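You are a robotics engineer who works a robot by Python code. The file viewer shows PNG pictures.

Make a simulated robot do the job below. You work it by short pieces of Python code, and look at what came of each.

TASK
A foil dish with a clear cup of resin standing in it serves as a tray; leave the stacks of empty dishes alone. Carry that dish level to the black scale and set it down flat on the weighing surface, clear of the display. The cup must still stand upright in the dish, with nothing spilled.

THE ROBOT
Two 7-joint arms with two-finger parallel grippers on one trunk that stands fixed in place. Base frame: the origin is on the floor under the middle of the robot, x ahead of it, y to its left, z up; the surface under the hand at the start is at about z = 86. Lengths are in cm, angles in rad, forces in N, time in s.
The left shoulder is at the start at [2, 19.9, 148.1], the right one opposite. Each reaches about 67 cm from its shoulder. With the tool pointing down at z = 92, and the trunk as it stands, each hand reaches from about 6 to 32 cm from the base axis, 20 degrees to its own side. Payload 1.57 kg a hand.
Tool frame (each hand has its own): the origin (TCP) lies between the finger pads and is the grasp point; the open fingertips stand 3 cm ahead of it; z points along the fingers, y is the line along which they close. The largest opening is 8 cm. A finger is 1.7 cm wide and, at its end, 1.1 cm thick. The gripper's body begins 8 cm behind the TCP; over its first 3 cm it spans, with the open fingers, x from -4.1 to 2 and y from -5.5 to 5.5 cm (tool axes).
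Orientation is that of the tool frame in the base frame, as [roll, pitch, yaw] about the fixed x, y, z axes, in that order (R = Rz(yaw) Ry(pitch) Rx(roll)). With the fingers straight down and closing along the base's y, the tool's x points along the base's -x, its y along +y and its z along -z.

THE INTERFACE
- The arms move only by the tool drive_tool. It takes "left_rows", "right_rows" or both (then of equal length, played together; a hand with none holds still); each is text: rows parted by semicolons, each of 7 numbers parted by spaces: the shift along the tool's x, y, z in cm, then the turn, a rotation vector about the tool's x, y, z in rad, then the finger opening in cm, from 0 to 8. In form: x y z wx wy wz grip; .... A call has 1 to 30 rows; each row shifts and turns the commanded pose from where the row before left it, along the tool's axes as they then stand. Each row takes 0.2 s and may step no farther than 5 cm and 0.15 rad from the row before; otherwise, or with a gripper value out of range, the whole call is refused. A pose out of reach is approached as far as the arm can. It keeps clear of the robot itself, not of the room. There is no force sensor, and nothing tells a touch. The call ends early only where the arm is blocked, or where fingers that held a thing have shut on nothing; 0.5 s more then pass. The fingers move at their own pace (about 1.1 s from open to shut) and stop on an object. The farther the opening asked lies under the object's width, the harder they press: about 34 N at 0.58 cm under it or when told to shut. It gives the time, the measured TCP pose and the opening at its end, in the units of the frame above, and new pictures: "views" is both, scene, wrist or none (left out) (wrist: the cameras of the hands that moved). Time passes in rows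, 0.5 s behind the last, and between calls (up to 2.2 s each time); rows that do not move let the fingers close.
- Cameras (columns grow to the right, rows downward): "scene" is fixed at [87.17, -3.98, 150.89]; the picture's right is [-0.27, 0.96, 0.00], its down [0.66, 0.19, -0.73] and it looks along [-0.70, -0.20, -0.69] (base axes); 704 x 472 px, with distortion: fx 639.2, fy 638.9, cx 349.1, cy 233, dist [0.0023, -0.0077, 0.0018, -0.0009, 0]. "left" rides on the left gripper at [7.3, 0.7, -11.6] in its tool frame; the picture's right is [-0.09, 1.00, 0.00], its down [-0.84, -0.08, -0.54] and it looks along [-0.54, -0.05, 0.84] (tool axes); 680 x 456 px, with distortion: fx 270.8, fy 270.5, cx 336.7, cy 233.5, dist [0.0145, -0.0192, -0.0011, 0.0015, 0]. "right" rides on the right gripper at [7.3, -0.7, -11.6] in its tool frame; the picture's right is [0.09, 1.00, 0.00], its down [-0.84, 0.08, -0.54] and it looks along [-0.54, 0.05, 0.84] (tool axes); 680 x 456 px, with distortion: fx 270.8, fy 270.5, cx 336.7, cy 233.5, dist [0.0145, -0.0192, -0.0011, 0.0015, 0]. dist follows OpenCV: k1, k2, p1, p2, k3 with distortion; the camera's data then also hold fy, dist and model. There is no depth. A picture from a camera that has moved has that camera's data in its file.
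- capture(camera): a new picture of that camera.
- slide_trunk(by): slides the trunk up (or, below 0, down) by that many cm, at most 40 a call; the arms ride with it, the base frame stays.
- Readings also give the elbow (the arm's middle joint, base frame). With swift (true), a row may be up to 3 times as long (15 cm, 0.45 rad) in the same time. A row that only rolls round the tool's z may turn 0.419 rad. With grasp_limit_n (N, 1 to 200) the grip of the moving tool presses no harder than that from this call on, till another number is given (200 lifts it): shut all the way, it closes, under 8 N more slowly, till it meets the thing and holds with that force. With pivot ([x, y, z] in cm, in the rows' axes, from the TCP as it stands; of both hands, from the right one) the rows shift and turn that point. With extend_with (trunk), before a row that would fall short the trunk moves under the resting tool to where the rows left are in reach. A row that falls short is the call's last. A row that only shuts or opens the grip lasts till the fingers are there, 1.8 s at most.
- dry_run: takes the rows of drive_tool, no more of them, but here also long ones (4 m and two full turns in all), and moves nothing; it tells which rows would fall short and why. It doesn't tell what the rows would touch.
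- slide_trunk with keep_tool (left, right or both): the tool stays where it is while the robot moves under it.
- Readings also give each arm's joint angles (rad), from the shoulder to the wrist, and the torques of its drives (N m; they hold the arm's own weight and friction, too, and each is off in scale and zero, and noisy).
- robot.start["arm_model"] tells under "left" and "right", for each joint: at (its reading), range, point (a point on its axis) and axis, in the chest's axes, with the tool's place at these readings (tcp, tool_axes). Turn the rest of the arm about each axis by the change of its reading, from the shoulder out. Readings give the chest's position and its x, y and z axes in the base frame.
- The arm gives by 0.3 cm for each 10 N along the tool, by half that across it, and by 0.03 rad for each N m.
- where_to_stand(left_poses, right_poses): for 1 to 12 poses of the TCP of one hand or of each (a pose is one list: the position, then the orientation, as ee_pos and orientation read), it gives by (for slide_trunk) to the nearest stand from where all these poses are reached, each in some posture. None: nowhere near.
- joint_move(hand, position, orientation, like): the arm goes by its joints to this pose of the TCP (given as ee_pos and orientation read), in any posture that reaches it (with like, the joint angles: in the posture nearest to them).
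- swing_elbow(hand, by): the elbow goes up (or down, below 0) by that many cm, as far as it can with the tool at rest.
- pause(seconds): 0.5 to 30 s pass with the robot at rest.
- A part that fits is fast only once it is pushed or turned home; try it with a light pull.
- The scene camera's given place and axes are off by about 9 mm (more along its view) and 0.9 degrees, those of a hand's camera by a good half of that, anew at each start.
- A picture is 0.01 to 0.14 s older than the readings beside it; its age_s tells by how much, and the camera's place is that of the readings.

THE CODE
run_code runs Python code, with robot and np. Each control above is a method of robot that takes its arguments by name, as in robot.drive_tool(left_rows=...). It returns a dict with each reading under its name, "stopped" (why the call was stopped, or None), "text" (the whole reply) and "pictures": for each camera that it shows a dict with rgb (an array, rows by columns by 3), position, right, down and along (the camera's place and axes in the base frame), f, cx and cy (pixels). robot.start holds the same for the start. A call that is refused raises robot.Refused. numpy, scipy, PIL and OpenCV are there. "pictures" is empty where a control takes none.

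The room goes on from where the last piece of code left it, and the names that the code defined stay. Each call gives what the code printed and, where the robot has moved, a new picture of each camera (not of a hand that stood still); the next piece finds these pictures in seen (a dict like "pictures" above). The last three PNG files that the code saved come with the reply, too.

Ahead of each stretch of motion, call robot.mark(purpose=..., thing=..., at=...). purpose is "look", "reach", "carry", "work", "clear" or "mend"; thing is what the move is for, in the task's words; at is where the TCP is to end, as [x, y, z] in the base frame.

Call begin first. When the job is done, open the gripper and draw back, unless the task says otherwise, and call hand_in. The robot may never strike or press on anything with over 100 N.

Request:
begin()

```text
The code runs in /workdir/runs/start0.
t: 0.0
left_ee_pos: [24.08, -2.25, 118.87]
left_orientation: [3.141, 0.0, -3.141]
left_finger_gap: 7.99
left_joint angles: [0.801, 0.03, -1.176, 1.827, 0.834, -2.011, 1.464]
left_joint torques: [6.18, -3.05, 2.32, 2.16, 0.02, -0.14, -0.01]
left_elbow: [19.76, 18.25, 131.93]
right_ee_pos: [23.64, -25.8, 114.56]
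right_orientation: [-3.14, 0.001, -3.139]
right_finger_gap: 8.02
right_joint angles: [0.007, 0.792, -0.223, 2.203, 0.813, -1.869, 0.606]
right_joint torques: [3.75, 3.69, 2.73, 2.78, 0.04, 0.01, -0.01]
right_elbow: [4.82, -36.39, 130.65]
trunk travel left (down, up): [-85.6, 38.4]
chest position: [-0.08, 0.03, 148.12]
chest axes: [[1.0, 0.0, 0.0], [0.0, 1.0, 0.0], [0.0, 0.0, 1.0]]
at 0 s; pictures: scene, right, left
```

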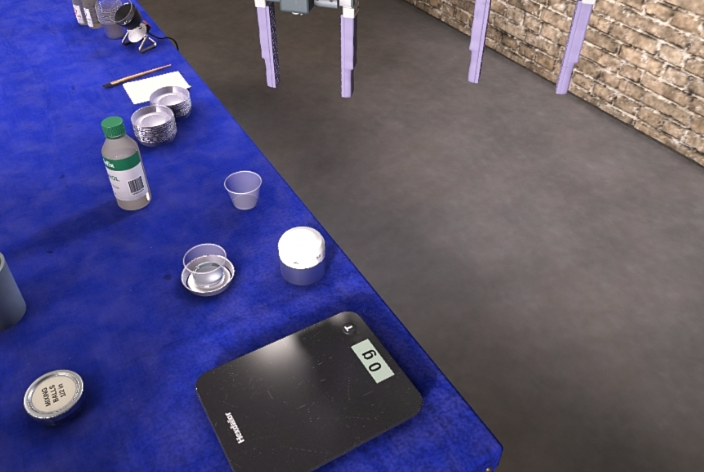

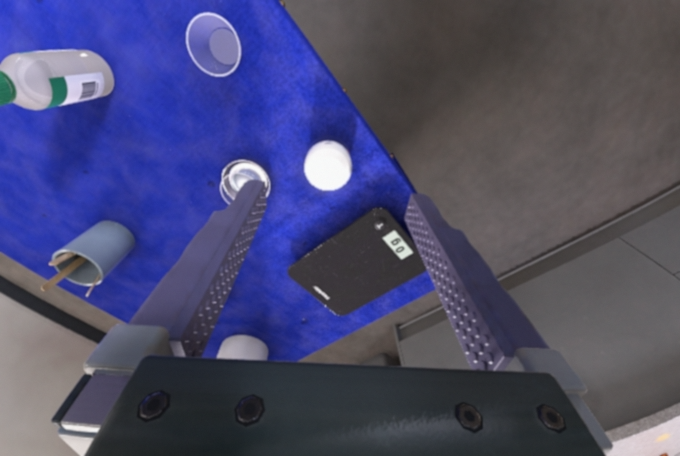

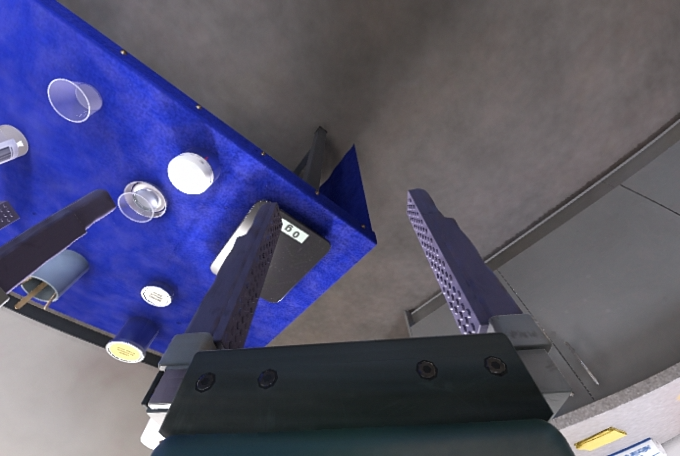

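```python
import cv2, json
from PIL import Image
S=robot.start
print(S.keys())
for k,p in S['pictures'].items():
    print(k,{a:(b if a!='rgb' else b.shape) for a,b in p.items()})
print(S['arm_model'])
def crop(p,x0,y0,x1,y1,s,name):
    im=Image.fromarray(np.asarray(p['rgb']).astype(np.uint8)).crop((x0,y0,x1,y1)).resize(((x1-x0)*s,(y1-y0)*s),Image.BICUBIC)
    im.save(name)
P0=S['pictures']
crop(P0['scene'],160,215,280,315,9,'a.png')
crop(P0['right'],200,130,360,230,7,'b.png')
crop(P0['left'],100,140,230,240,8,'c.png')
```

```text
dict_keys(['stopped', 'text', 't', 'left_ee_pos', 'left_orientation', 'left_finger_gap', 'left_joint angles', 'left_joint torques', 'left_elbow', 'right_ee_pos', 'right_orientation', 'right_finger_gap', 'right_joint angles', 'right_joint torques', 'right_elbow', 'trunk travel left (down, up)', 'chest position', 'chest axes', 'pictures', 'arm_model'])
scene {'position': array([ 87.17,  -3.98, 150.89]), 'right': array([-0.2699,  0.9629,  0.    ]), 'down': array([ 0.6605,  0.1851, -0.7277]), 'along': array([-0.7007, -0.1964, -0.6859]), 'f': 639.2, 'cx': 349.1, 'cy': 233.0, 'fy': 638.9, 'dist': array([ 0.0023, -0.0077,  0.0018, -0.0009,  0.    ]), 'model': 'radial', 'age_s': 0.097, 'rgb': (472, 704, 3)}
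right {'position': array([ 16.2 , -26.48, 126.31]), 'right': array([-9.280e-02,  9.957e-01, -7.000e-04]), 'down': array([0.8365, 0.0784, 0.5423]), 'along': array([ 0.5401,  0.0497, -0.8401]), 'f': 270.8, 'cx': 336.7, 'cy': 233.5, 'fy': 270.5, 'dist': array([ 0.0145, -0.0192, -0.0011,  0.0015,  0.    ]), 'model': 'radial', 'age_s': 0.048, 'rgb': (456, 680, 3)}
left {'position': array([ 16.66,  -1.47, 130.39]), 'right': array([9.250e-02, 9.957e-01, 1.000e-04]), 'down': array([ 0.8368, -0.0778,  0.542 ]), 'along': array([ 0.5397, -0.0501, -0.8404]), 'f': 270.8, 'cx': 336.7, 'cy': 233.5, 'fy': 270.5, 'dist': array([ 0.0145, -0.0192, -0.0011,  0.0015,  0.    ]), 'model': 'radial', 'age_s': 0.038, 'rgb': (456, 680, 3)}
{'left': {'at': [0.80041, 0.02897, -1.17618, 1.82649, 0.83409, -2.0101, 1.46433], 'range': [[-1.15192, 2.96706], [-0.40143, 2.56563], [-2.56563, 2.56563], [0.03491, 2.51327], [-2.86234, 2.86234], [-2.00713, 2.00713], [-3.00197, 3.00197]], 'point': [[2.0, 13.78, 0.0], [2.0, 19.89, 0.0], [7.15, 20.1, -5.0], [19.91, 18.17, -15.98], [22.6, 11.27, -14.57], [24.04, -2.24, -8.19], [24.04, -2.24, -13.69]], 'axis': [[0.0, -1.0, 0.0], [0.6964, 0.0, 0.7177], [-0.7174, -0.0289, 0.6961], [-0.6349, -0.3843, -0.6702], [-0.0961, 0.9001, -0.4251], [-0.9944, -0.106, 0.0002], [0.0003, -0.0002, 1.0]], 'slides': [False, False, False, False, False, False, False], 'tcp': [24.03, -2.24, -29.19], 'tool_axes': [[-1.0, 0.0003, 0.0003], [0.0003, 1.0, 0.0002], [-0.0003, 0.0002, -1.0]]}, 'right': {'at': [0.00716, 0.79168, -0.22305, 2.20261, 0.81402, -1.86907, 0.6065], 'range': [[-1.15192, 2.96706], [-0.40143, 2.56563], [-2.56563, 2.56563], [0.03491, 2.51327], [-2.86234, 2.86234], [-2.00713, 2.00713], [-3.00197, 3.00197]], 'point': [[2.0, -13.78, 0.0], [2.0, -19.89, 0.0], [2.04, -25.0, -5.04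], [4.68, -36.51, -17.2], [11.74, -33.92, -16.84], [23.53, -25.72, -12.44], [23.53, -25.73, -17.94]], 'axis': [[0.0, -1.0, 0.0], [-1.0, 0.0, -0.0071], [0.005, -0.7116, -0.7026], [0.2163, -0.6852, 0.6955], [0.7849, 0.5457, 0.2935], [0.5707, -0.8212, 0.0007], [0.0001, -0.0007, -1.0]], 'slides': [False, False, False, False, False, False, False], 'tcp': [23.53, -25.74, -33.44], 'tool_axes': [[-1.0, -0.0009, -0.0001], [-0.0009, 1.0, -0.0007], [0.0001, -0.0007, -1.0]]}}
at 0 s; pictures: a.png, b.png, c.png
```

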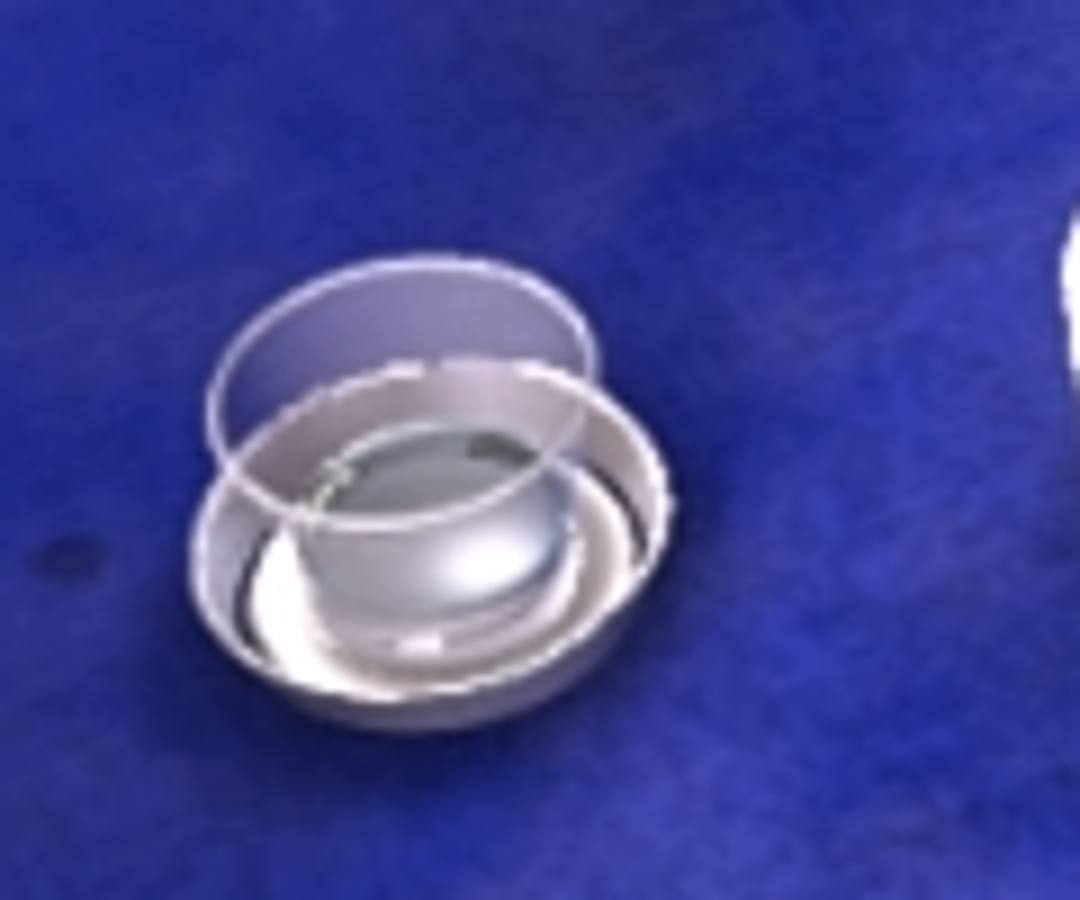

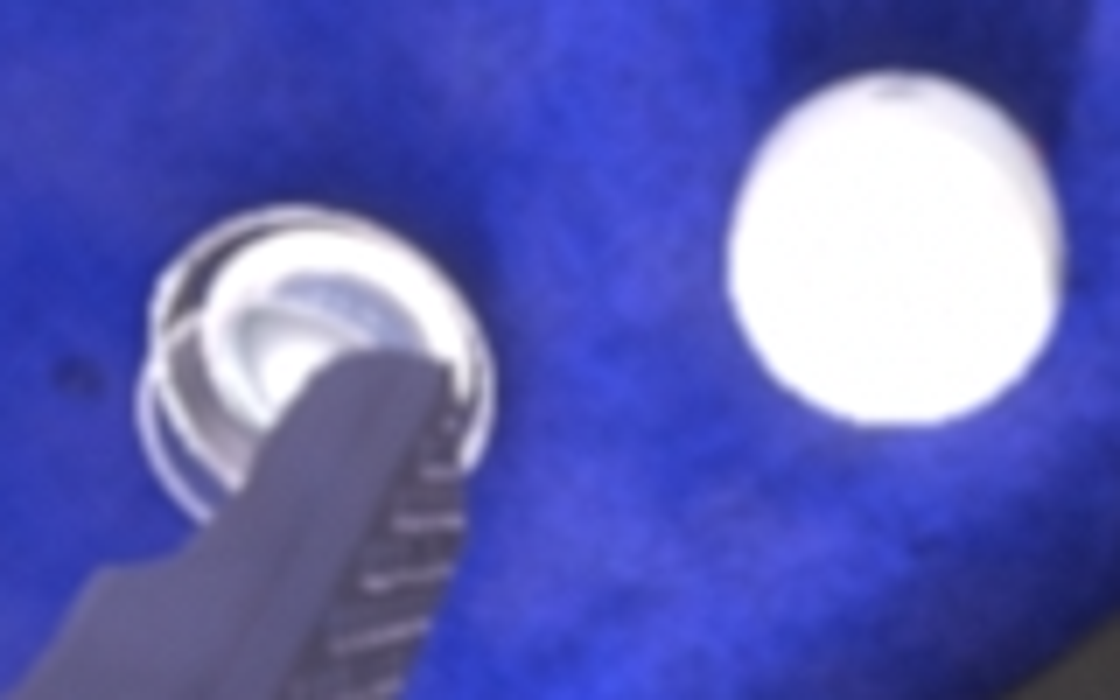

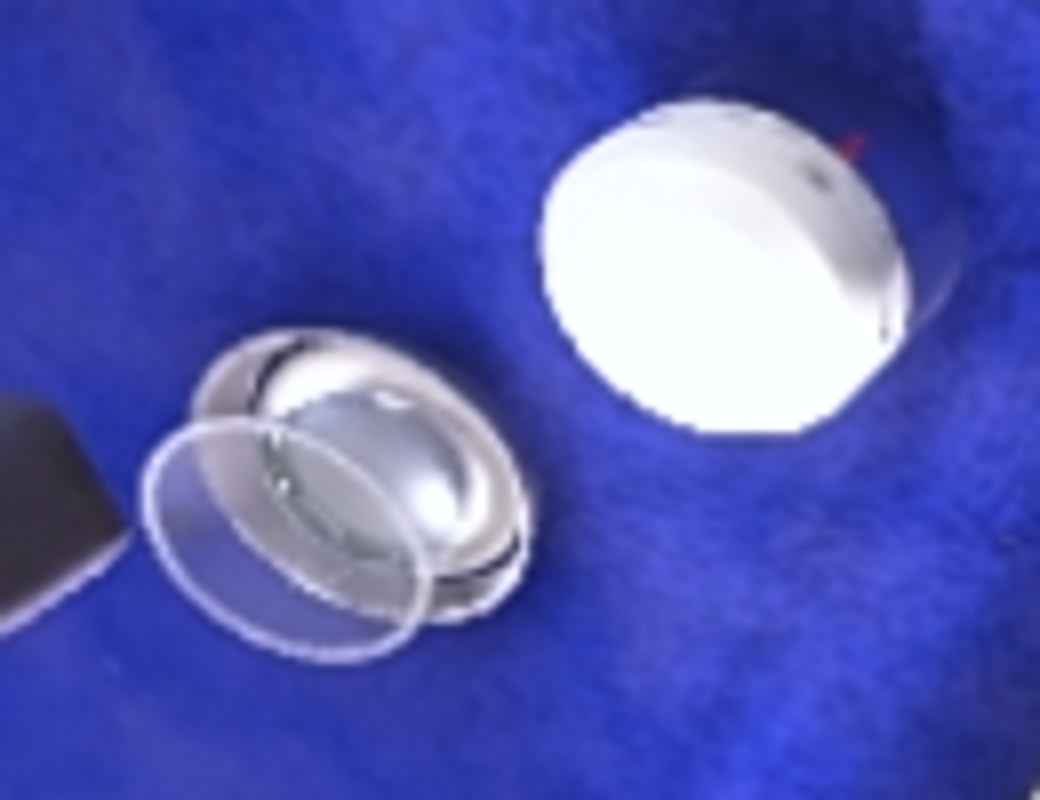

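```python
from scipy.optimize import least_squares
from scipy.spatial.transform import Rotation as Rot
def K(p): return np.array([[p['f'],0,p['cx']],[0,p.get('fy',p['f']),p['cy']],[0,0,1.]])
def Rc(p): return np.array([p['right'],p['down'],p['along']],float)
def ray(p,uv):
    n=cv2.undistortPoints(np.array(uv,float).reshape(-1,1,2),K(p),np.array(p['dist'])).reshape(-1,2)
    d=np.c_[n,np.ones(len(n))]@Rc(p)
    return d/np.linalg.norm(d,axis=1)[:,None]
def onz(p,uv,z):
    d=ray(p,uv);o=np.array(p['position'])
    return o+d*((z-o[2])/d[:,2])[:,None]
def proj(p,X):
    c=(np.array(X,float).reshape(-1,3)-p['position'])@Rc(p).T
    return cv2.projectPoints(c,np.zeros(3),np.zeros(3),K(p),np.array(p['dist']))[0].reshape(-1,2)
def tri(obs):
    A=np.zeros((3,3));b=np.zeros(3)
    for p,uv in obs:
        d=ray(p,uv)[0];M=np.eye(3)-np.outer(d,d);A+=M;b+=M@p['position']
    X=np.linalg.solve(A,b)
    return X,[np.round(proj(p,X)[0]-uv,1) for p,uv in obs]
def un(pts,x0,y0,s): return (np.array(pts,float)+0.5)/s-0.5+[x0,y0]
dish={'scene':un([(192,560),(215,490),(290,410),(400,370),(480,361),(560,375),(630,420),(668,500),(645,570),(570,640),(480,680),(390,696),(300,686),(230,640)],160,215,9),
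'left':un([(195,410),(230,355),(300,331),(380,345),(460,400),(515,470),(530,530),(505,590),(450,620)],100,140,8),
'right':un([(155,320),(185,260),(240,220),(300,208),(380,230),(450,295),(490,375),(480,450)],200,130,7)}
cup={'scene':un([(211,415),(240,345),(320,285),(430,260),(520,272),(580,315),(596,360),(570,430),(500,490),(380,525),(300,515),(235,470)],160,215,9),
'left':un([(146,490),(170,440),(240,420),(320,445),(390,505),(427,580),(405,635),(335,659),(250,635),(180,570)],100,140,8),
'right':un([(142,400),(160,350),(200,318),(260,304),(330,320),(155,465),(200,520)],200,130,7)}
def fitc(D,PP,x0):
    def f(x):
        return np.concatenate([np.linalg.norm(onz(PP[k],v,x[2])[:,:2]-x[:2],axis=1)-x[3] for k,v in D.items()])
    r=least_squares(f,x0);return r.x.round(2),np.std(r.fun).round(3)
def fit1(p,uv,z):
    X=onz(p,uv,z)[:,:2]
    r=least_squares(lambda x:np.linalg.norm(X-x[:2],axis=1)-x[2],[*X.mean(0),3]);return r.x.round(2),np.std(r.fun).round(3)
print(fitc(dish,P0,[35,-40,88,3.5]),fitc(cup,P0,[35,-40,90,3]))
for z in (87,88,89):
    print(z,[fit1(P0[k],dish[k],z) for k in dish])
for z in (90,91,92):
    print(z,[fit1(P0[k],cup[k],z) for k in dish])
print('spot',tri([(P0['scene'],un([(68,560)],160,215,9)[0]),(P0['right'],un([(76,376)],200,130,7)[0])]))
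crop(P0['scene'],180,292,440,472,4,'a.png')
crop(P0['right'],275,195,435,325,7,'b.png')
crop(P0['left'],200,190,350,315,7,'c.png')
```

```text
(array([ 34.31, -38.81,  86.28,   3.74]), np.float64(0.53)) (array([ 34.32, -38.7 ,  89.13,   2.98]), np.float64(0.554))
87 [(array([ 34.74, -38.79,   3.49]), np.float64(0.05)), (array([ 34.38, -37.12,   3.5 ]), np.float64(0.041)), (array([ 33.56, -38.96,   3.64]), np.float64(0.051))]
88 [(array([ 35.56, -38.25,   3.44]), np.float64(0.049)), (array([ 33.97, -36.3 ,   3.42]), np.float64(0.04)), (array([ 33.12, -38.64,   3.55]), np.float64(0.049))]
89 [(array([ 36.38, -37.7 ,   3.38]), np.float64(0.049)), (array([ 33.56, -35.48,   3.34]), np.float64(0.039)), (array([ 32.68, -38.33,   3.45]), np.float64(0.048))]
90 [(array([ 34.78, -38.68,   2.77]), np.float64(0.041)), (array([ 34.36, -36.93,   2.75]), np.float64(0.056)), (array([ 33.75, -38.92,   2.91]), np.float64(0.014))]
91 [(array([ 35.64, -38.11,   2.72]), np.float64(0.041)), (array([ 33.92, -36.05,   2.68]), np.float64(0.055)), (array([ 33.27, -38.58,   2.83]), np.float64(0.014))]
92 [(array([ 36.5 , -37.54,   2.68]), np.float64(0.04)), (array([ 33.48, -35.17,   2.61]), np.float64(0.054)), (array([ 32.78, -38.23,   2.75]), np.float64(0.013))]
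spot (array([ 35.09574106, -45.28223791,  84.75402692]), [array([-0.9, -0.4]), array([ 0.9, -0.2])])
at 0 s; pictures: a.png, b.png, c.png
```

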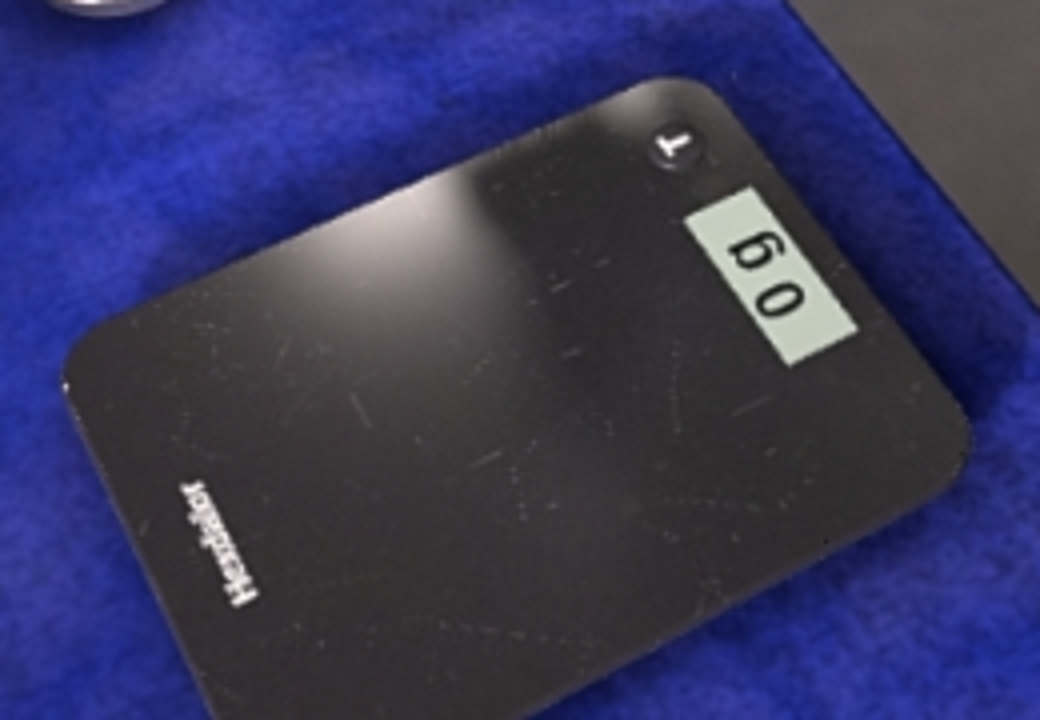

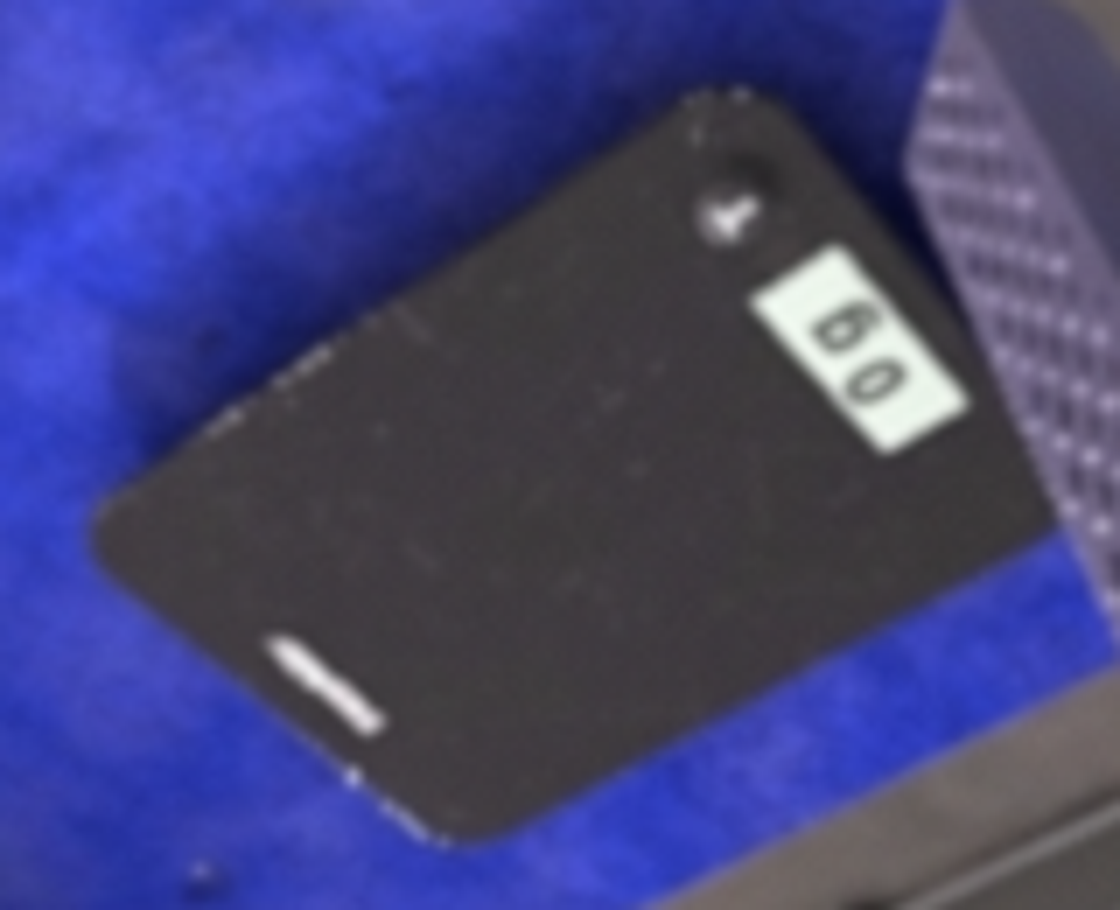

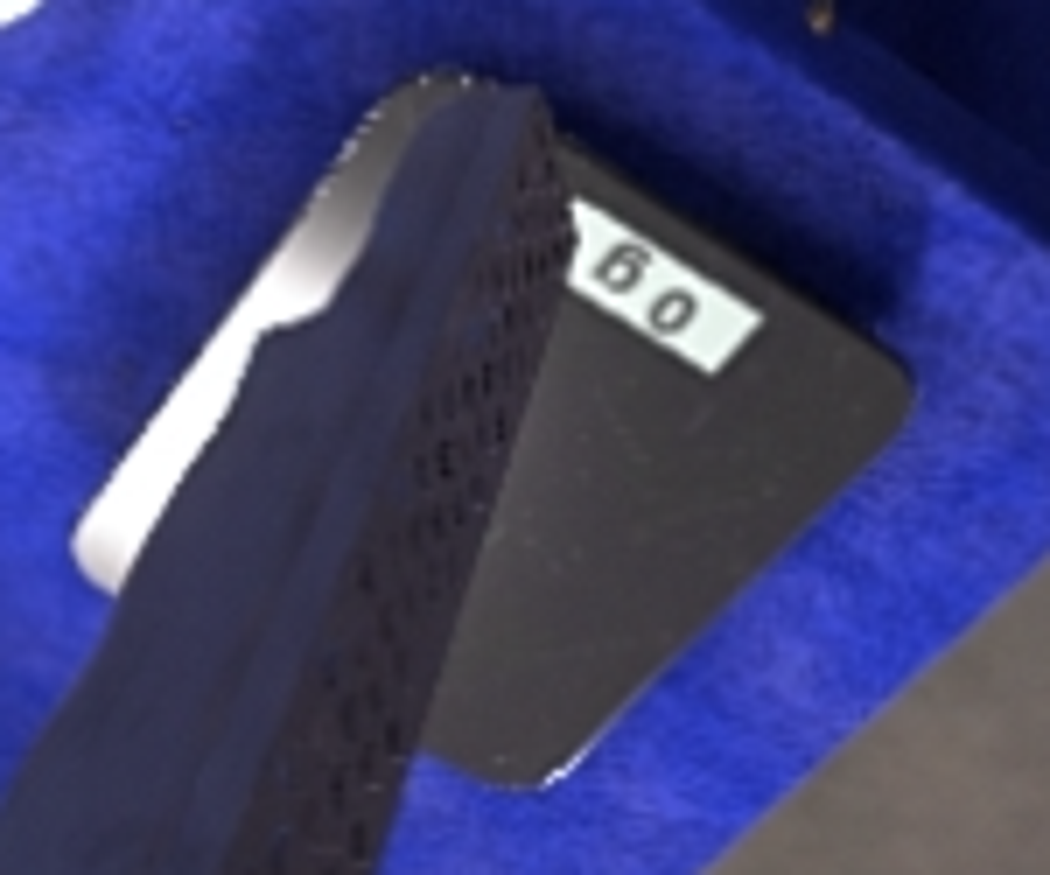

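```python
crop(P0['scene'],240,0,380,110,8,'a.png')
crop(P0['scene'],455,0,605,110,8,'b.png')
crop(P0['scene'],0,0,704,472,2,'c.png')
```

```text
at 0 s; pictures: a.png, b.png, c.png
```

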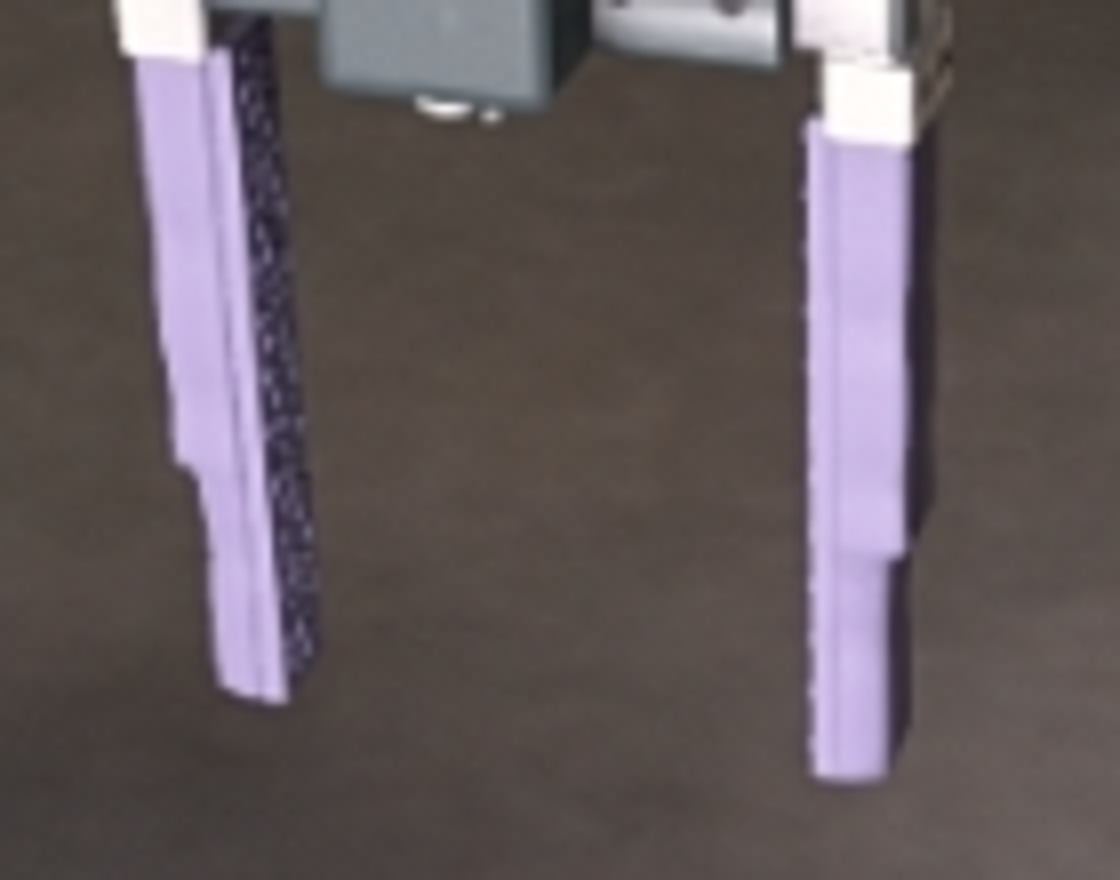

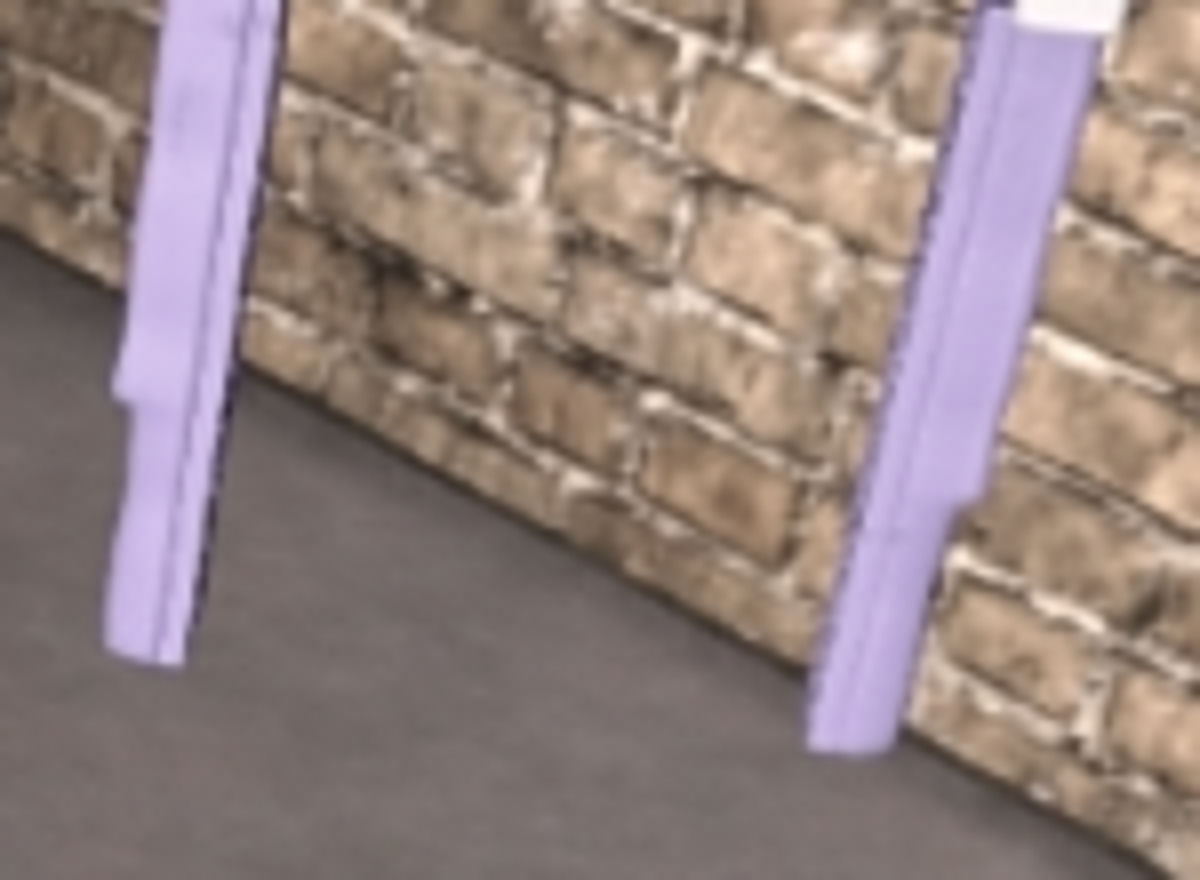

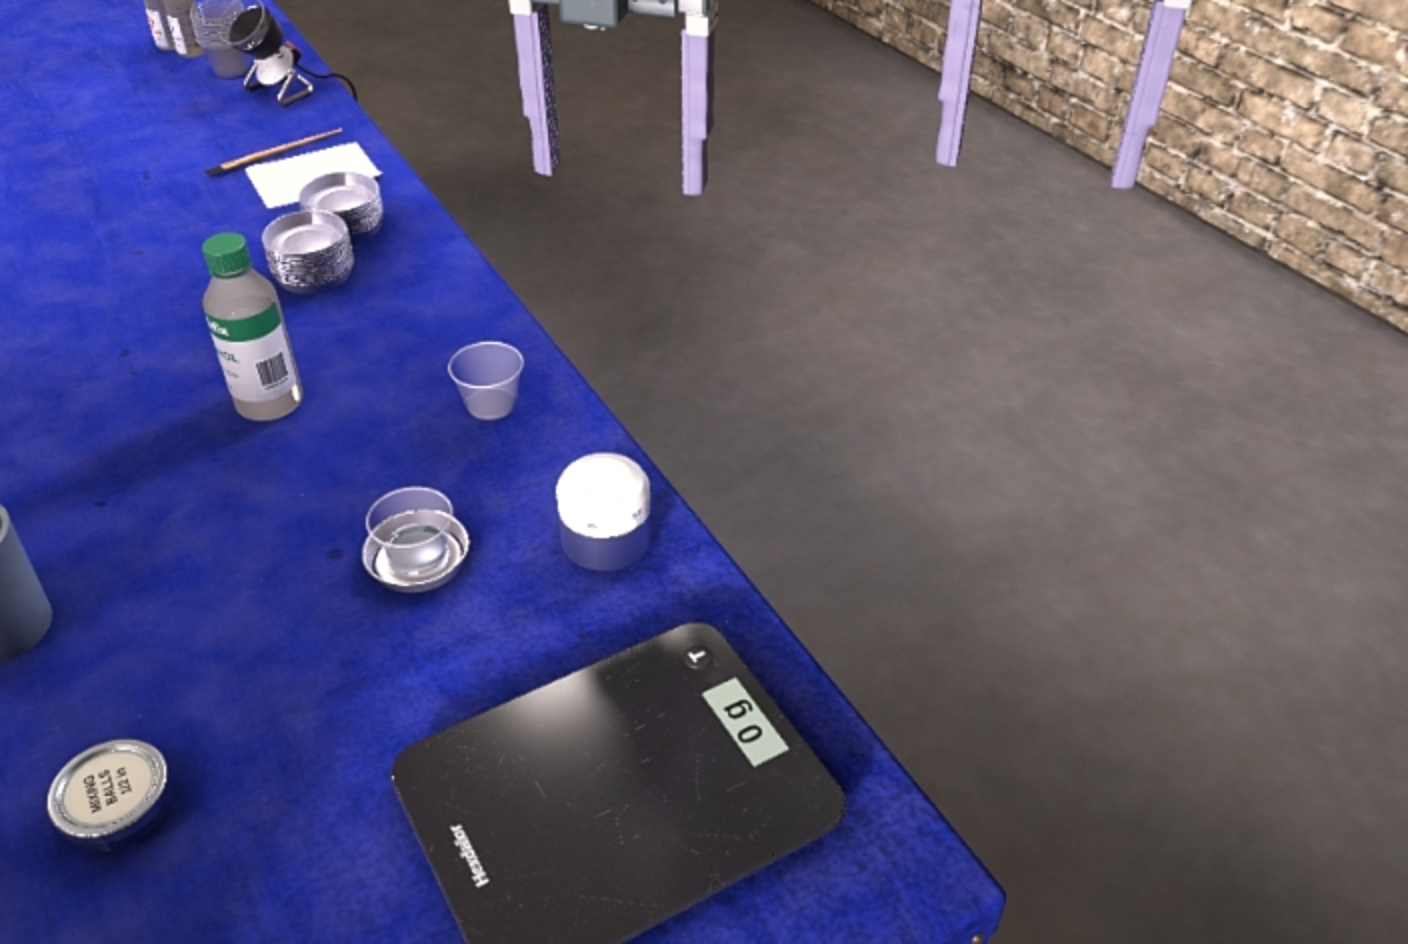

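```python
crop(P0['right'],0,0,680,456,2,'d.png')
crop(P0['left'],0,30,400,400,3,'e.png')
```

```text
at 0 s; pictures: d.png, e.png
```

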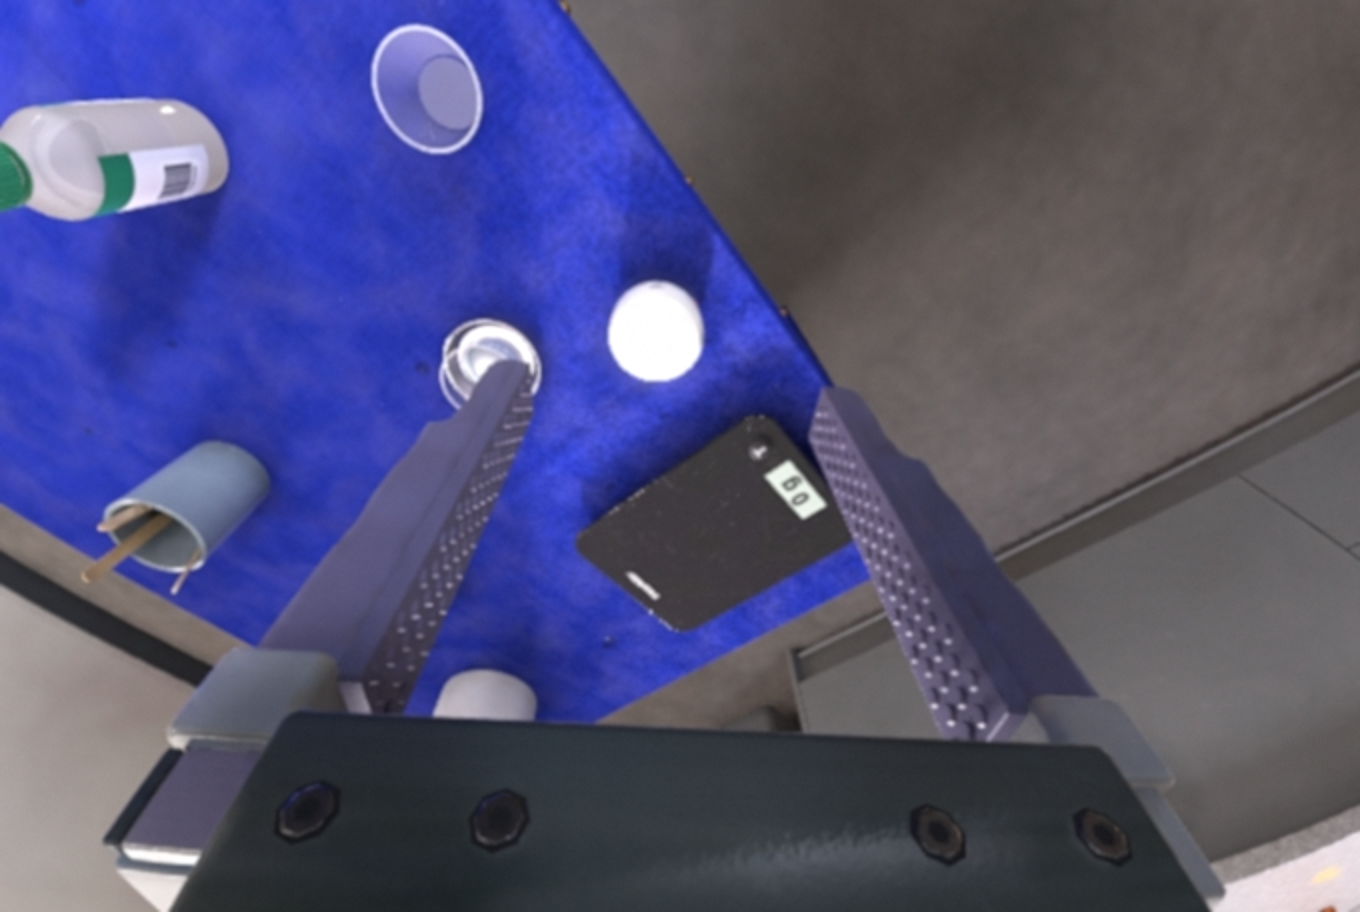

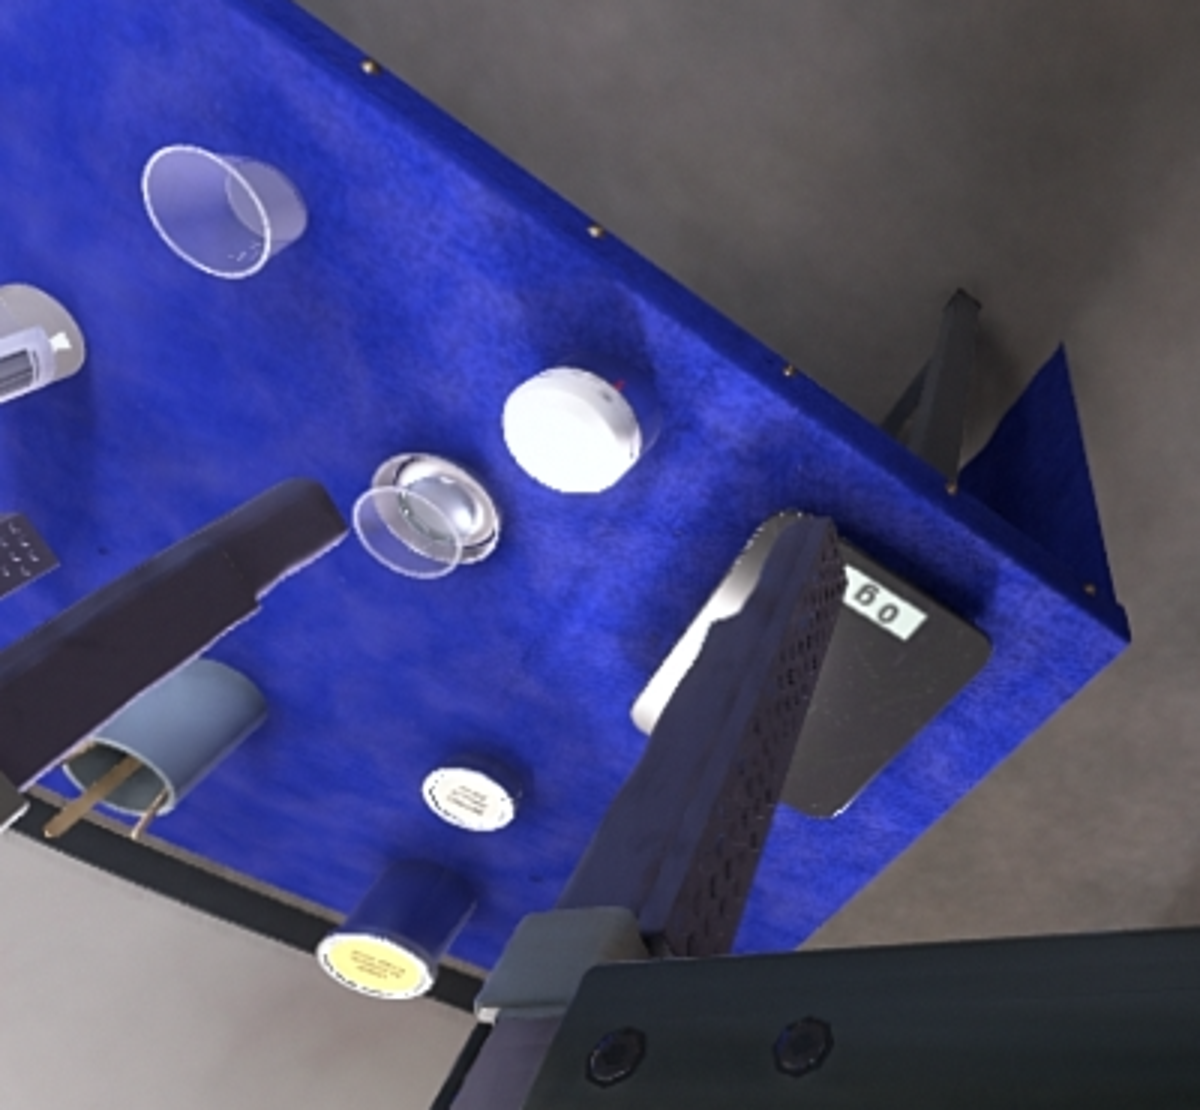

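```python
def corr(p,c):
    q=dict(p);R=Rc(p);u,_,vt=np.linalg.svd(R);R=u@vt
    q['position']=np.array(p['position'])+np.array(c[3:6])@R
    R2=Rot.from_rotvec(c[:3]).as_matrix()@R
    q['right'],q['down'],q['along']=R2;return q
def tool(r,h): return np.array(r[h+'_ee_pos'],float),Rot.from_euler('xyz',r[h+'_orientation']).as_matrix()
def tp(r,h,x):
    p,R=tool(r,h);return p+R@np.array(x,float)
V={'s0':('scene',P0['scene']),'r0':('right',P0['right']),'l0':('left',P0['left'])}
u1=lambda x,y,*a:un([(x,y)],*a)[0]
sa=(180,292,4);ra=(275,195,7);la=(200,190,7)
pts={
'd1':{'s0':u1(752,186,*sa),'r0':u1(836,243,*ra),'l0':u1(574,199,*la)},
'd2':{'s0':u1(858,329,*sa),'r0':u1(971,406,*ra),'l0':u1(765,319,*la)},
'd3':{'s0':u1(790,367,*sa),'r0':u1(888,456,*ra),'l0':u1(712,377,*la)},
'd4':{'s0':u1(684,217,*sa),'r0':u1(749,298,*ra)},
'zero':{'s0':u1(779,301,*sa),'r0':u1(876,383,*ra),'l0':u1(673,314,*la)},
'T':{'s0':u1(675,143,*sa),'r0':u1(733,216,*ra)},
'logo':{'s0':u1(220,544,*sa),'r0':u1(326,686,*ra)},
'spot':{'s0':u1(68,560,160,215,9),'r0':u1(76,376,200,130,7)},
'spot2':{'s0':u1(100,503,0,0,2),'r0':u1(171,344,0,0,2),'l0':u1(102,551,0,30,3)},
'tack1':{'r0':u1(566,7,0,0,2),'l0':u1(371,67,0,30,3)},
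'tack2':{'r0':u1(689,180,0,0,2),'l0':u1(597,232,0,30,3)},
'tack3':{'r0':u1(784,312,0,0,2),'l0':u1(789,371,0,30,3)},
'tin':{'s0':u1(108,789,0,0,2),'l0':u1(469,799,0,30,3)},
}
known=[('s0',tp(S,'right',(-.85,-4,3)),u1(288,703,240,0,8)),('s0',tp(S,'right',(-.85,4,3)),u1(812,778,240,0,8)),
('s0',tp(S,'left',(-.85,-4,3)),u1(184,667,455,0,8)),('s0',tp(S,'left',(-.85,4,3)),u1(808,750,455,0,8)),
('r0',tp(S,'right',(.85,-4,3)),u1(452,362,200,130,7)),('r0',tp(S,'right',(.85,4,3)),u1(822,388,0,0,2)),('r0',tp(S,'right',(-.85,4,3)),u1(903,170,*ra)),
('l0',tp(S,'left',(.85,-4,3)),u1(538,88,*la)),('l0',tp(S,'left',(.85,4,3)),np.array([408.5,189.5]))]
for v,X,uv in known: print(v,proj(V[v][1],X)[0].round(1),uv.round(1))
m={'scene':'s0','left':'l0','right':'r0'}
circ={'dish':{m[k]:v for k,v in dish.items()},'cup':{m[k]:v for k,v in cup.items()},
'cup2':{'s0':un([(448,369),(486,342),(523,359),(486,386),(460,350),(512,377)],0,0,2),'r0':un([(373,75),(415,26),(481,100),(440,152),(393,125),(460,48)],0,0,2),'l0':un([(145,185),(182,146),(269,235),(235,275),(180,250),(240,177)],0,30,3)}}
c0={'dish':[34.3,-38.8,87,3.5],'cup':[34.3,-38.8,90,2.8],'cup2':[18,-44,90,2.8]}
def BA(zt=(86,0.7),verbose=True):
    names=list(pts);cn=list(circ);cams=['scene','right','left']
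    x0=np.concatenate([np.zeros(18)]+[tri([(V[v][1],uv) for v,uv in pts[n].items()])[0] for n in names]+[c0[n] for n in cn])
    def unpack(x):
        C={c:x[6*i:6*i+6] for i,c in enumerate(cams)}
        X={n:x[18+3*i:21+3*i] for i,n in enumerate(names)};o=18+3*len(names)
        Q={n:x[o+4*i:o+4*i+4] for i,n in enumerate(cn)}
        return C,X,Q
    def f(x):
        C,X,Q=unpack(x);W={v:corr(p,C[c]) for v,(c,p) in V.items()};r=[]
        for c in cams:
            s=1 if c=='scene' else .6
            r+=list(C[c][:3]/(0.01*s))+list(C[c][3:]/(np.array([.5,.5,.8])*s))
        for n in names:
            for v,uv in pts[n].items(): r+=list((proj(W[v],X[n])[0]-uv)/0.5)
        for v,Y,uv in known: r+=list((proj(W[v],Y)[0]-uv)/(1.3 if v[0]=='s' else 2))
        for n in cn:
            for v,uv in circ[n].items():
                q=Q[n];r+=list((np.linalg.norm(onz(W[v],uv,q[2])[:,:2]-q[:2],axis=1)-q[3])/0.1)
        r.append((X['spot'][2]-zt[0])/zt[1])
        for n in names:
            if n.startswith('spot') and n!='spot': r.append((X['spot'][2]-X[n][2])/0.05)
        for n in('d2','d3','d4','zero','logo'): r.append((X['d1'][2]-X[n][2])/0.05)
        for n in('tack2','tack3'): r.append((X['tack1'][2]-X[n][2])/0.1)
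        return np.array(r)
    r=least_squares(f,x0,loss='soft_l1');C,X,Q=unpack(r.x)
    sd=np.sqrt(np.diag(np.linalg.inv(r.jac.T@r.jac)));_,sX,sQ=unpack(sd)
    print('rms',np.std(r.fun))
    for c in C: print(c,C[c].round(3))
    for n in X: print(n,X[n].round(2),sX[n].round(2))
    for n in Q: print(n,Q[n].round(2),sQ[n].round(2))
    return C,X,Q
C,X,Q=BA()
```

```text
s0 [282.2  85.5] [275.6  87.4]
s0 [347.   95.1] [341.1  96.8]
s0 [486.1  82.7] [477.6  82.9]
s0 [563.3  93.4] [555.6  93.3]
r0 [269.5 186.6] [264.1 181.3]
r0 [404.7 197.8] [410.8 193.8]
r0 [398.6 222.3] [403.6 218.9]
l0 [266.4 199.6] [276.4 202.1]
l0 [403.2 187.8] [408.5 189.5]
rms 0.533806229220416
scene [-0.011 -0.008 -0.008  0.041  0.704 -0.005]
right [ 3.000e-03 -1.300e-02  1.000e-03 -1.980e-01  8.100e-02  1.049e+00]
left [ 0.001  0.006 -0.003 -0.352 -0.035 -0.771]
d1 [ 39.64 -14.41  87.58] [0.15 0.14 0.17]
d2 [ 43.95 -10.09  87.59] [0.15 0.15 0.17]
d3 [ 45.72 -11.76  87.59] [0.16 0.15 0.17]
d4 [ 41.32 -16.11  87.57] [0.15 0.15 0.17]
zero [ 43.55 -12.57  87.57] [0.15 0.14 0.17]
T [ 38.88 -17.04  87.88] [0.14 0.14 0.18]
logo [ 55.22 -25.44  87.58] [0.18 0.2  0.18]
spot [ 35.09 -44.07  85.87] [0.18 0.2  0.23]
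spot2 [ 34.94 -62.72  85.9 ] [0.22 0.31 0.23]
tack1 [ 12.07 -33.26  83.25] [0.18 0.16 0.23]
tack2 [ 20.51 -24.82  83.23] [0.15 0.14 0.23]
tack3 [ 28.85 -16.35  83.24] [0.15 0.14 0.23]
tin [ 56.71 -46.77  87.8 ] [0.21 0.27 0.25]
dish [ 33.98 -38.32  87.01   3.54] [0.15 0.18 0.19 0.03]
cup [ 34.04 -38.23  89.99   2.8 ] [0.14 0.17 0.17 0.02]
cup2 [ 17.09 -39.66  89.81   2.8 ] [0.16 0.18 0.21 0.03]
at 0 s; pictures: none, as the robot has not moved
```

```python
W={v:corr(p,C[c]) for v,(c,p) in V.items()}
print('scale edge s',onz(W['s0'],un([(100,323),(640,80),(720,100),(965,410),(945,490),(530,718),(215,718),(66,390)],*sa),87.58).round(1))
print('scale edge r',onz(W['r0'],un([(110,500),(680,105),(790,115),(1050,540),(510,835),(420,830),(110,580)],*ra),87.58).round(1))
print('jar top',tri([(W['s0'],u1(603,487,0,0,2)),(W['r0'],u1(655,336,0,0,2)),(W['l0'],u1(566,440,0,30,3))]))
print('bottle base',onz(W['s0'],un([(268,398)],0,0,2),85.9),'cap',tri([(W['s0'],u1(226,246,0,0,2)),(W['r0'],u1(-10,178,0,0,2))]))
print('cup2 base',tri([(W['s0'],u1(490,403,0,0,2)),(W['r0'],u1(448,92,0,0,2)),(W['l0'],u1(266,202,0,30,3))]))
def Rtool(az,tilt):
    return Rot.from_euler('z',az,degrees=True).as_matrix()@Rot.from_euler('y',-tilt,degrees=True).as_matrix()@np.diag([-1.,1,-1])
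def eul(R): return Rot.from_matrix(R).as_euler('xyz')
for tilt in (15,20,25,30):
  for az in (-30,-20,-10):
    R=Rtool(az,tilt);R2=Rtool(az+10,tilt)
    g=np.array([34,-38.3,87.2])-2.1*R[:,2];t=np.array([49.5,-20,89])-2.1*R2[:,2]
    poses=[list(g)+list(eul(R)),list(g+[0,0,7])+list(eul(R)),list(t+[0,0,4])+list(eul(R2)),list(t)+list(eul(R2))]
    print(tilt,az,robot.where_to_stand(right_poses=[[float(a) for a in p] for p in poses])['text'])
```

```text
scale edge s [[ 49.4 -31.6  87.6]
 [ 36.5 -18.8  87.6]
 [ 36.6 -16.2  87.6]
 [ 45.8  -6.6  87.6]
 [ 48.5  -6.7  87.6]
 [ 57.8 -15.8  87.6]
 [ 59.9 -23.6  87.6]
 [ 51.8 -31.6  87.6]]
scale edge r [[ 49.1 -31.4  87.6]
 [ 36.3 -18.8  87.6]
 [ 36.3 -16.2  87.6]
 [ 48.1  -6.9  87.6]
 [ 60.8 -19.6  87.6]
 [ 60.9 -22.3  87.6]
 [ 51.8 -31.4  87.6]]
jar top (array([ 29.06944389, -26.28165963,  91.03825979]), [array([-0.4, -0.1]), array([0.3, 0.7]), array([-0. , -0.7])])
bottle base [[ 21.0908988  -56.92684613  85.9       ]] cap (array([ 21.37385588, -56.21842671,  99.98708302]), [array([1.9, 1.9]), array([-4.7,  0.5])])
cup2 base (array([ 17.07242484, -39.84550301,  85.8538839 ]), [array([-0.3, -0.2]), array([0.3, 0.5]), array([ 0.1, -0.4])])
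15 -30 by: -30.0
15 -20 by: -30.0
15 -10 by: -30.0
20 -30 by: -30.0
20 -20 by: -30.0
20 -10 by: -30.0
25 -30 by: -30.0
25 -20 by: -30.0
25 -10 by: -30.0
30 -30 by: -30.0
30 -20 by: -30.0
30 -10 by: -30.0
at 0 s; pictures: scene
```

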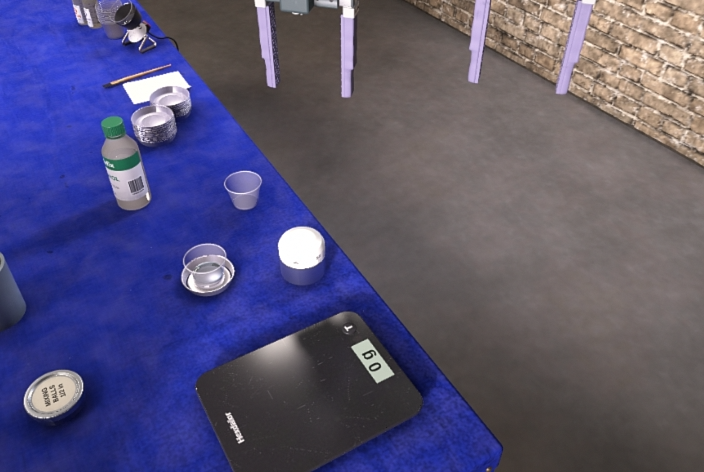

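```python
def rows_from(p0,R0,poses,grips):
    out=[];p,R=np.array(p0,float),R0
    for (q,Rq),g in zip(poses,grips):
        d=R.T@(q-p);w=Rot.from_matrix(R.T@Rq).as_rotvec()
        out.append(' '.join('%.4f'%a for a in [*d,*w])+' %.2f'%g);p,R=q,Rq
    return '; '.join(out)
def line(p0,R0,p1,R1,n):
    w=Rot.from_matrix(R0.T@R1).as_rotvec();o=[]
    for i in range(1,n+1):
        t=i/n;s=t*t*(3-2*t)
        o.append((p0+(np.array(p1)-p0)*s,R0@Rot.from_rotvec(w*s).as_matrix()))
    return o
RG=Rtool(-15,20)
G=np.array([34.0,-38.3,87.1])-2.3*RG[:,2]
PRE=G-8*RG[:,2]
print(G,PRE,RG)
p,R=tool(S,'right')
rows=rows_from(p,R,line(p,R,PRE,RG,11),[8]*11)
print(robot.dry_run(right_rows=rows)['text'])
```

```text
[ 33.24015799 -38.09640095  89.26129303] [ 30.59722928 -37.38823033  96.77883399] [[-0.90767337  0.25881905  0.33036609]
 [ 0.24321035  0.96592583 -0.08852133]
 [-0.34202014  0.         -0.93969262]]
every row is in reach
at 0 s; pictures: scene
```

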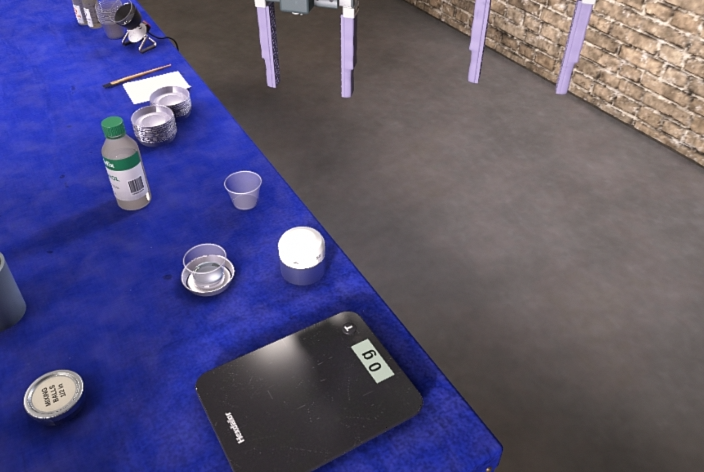

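```python
robot.mark(purpose='reach',thing='foil dish with the cup of resin',at=[float(a) for a in PRE])
r1=robot.drive_tool(right_rows=rows,views='both')
print(r1['text'])
```

```text
t: 2.6
left_ee_pos: [24.09, -2.26, 118.88]
left_orientation: [3.141, 0.0, -3.141]
left_finger_gap: 7.99
left_joint angles: [0.801, 0.03, -1.176, 1.826, 0.834, -2.009, 1.464]
left_joint torques: [6.14, -2.71, 2.41, 2.1, 0.03, -0.11, -0.03]
left_elbow: [19.76, 18.25, 131.93]
right_ee_pos: [30.37, -37.4, 96.78]
right_orientation: [-3.141, 0.347, 2.877]
right_finger_gap: 8.02
right_joint angles: [0.014, 0.621, -0.272, 1.168, 0.571, -0.77, 0.302]
right_joint torques: [3.75, 5.18, 2.5, 3.04, -0.12, 0.22, 0.04]
right_elbow: [4.49, -33.19, 128.38]
right joints allow a turn about the tool's z of: [4.887, -5.411]
trunk travel left (down, up): [-85.6, 38.4]
chest position: [-0.08, 0.03, 148.14]
chest axes: [[1.0, 0.0, 0.0], [0.0, 1.0, -0.0001], [0.0, 0.0001, 1.0]]
at 3 s; pictures: scene, right
```

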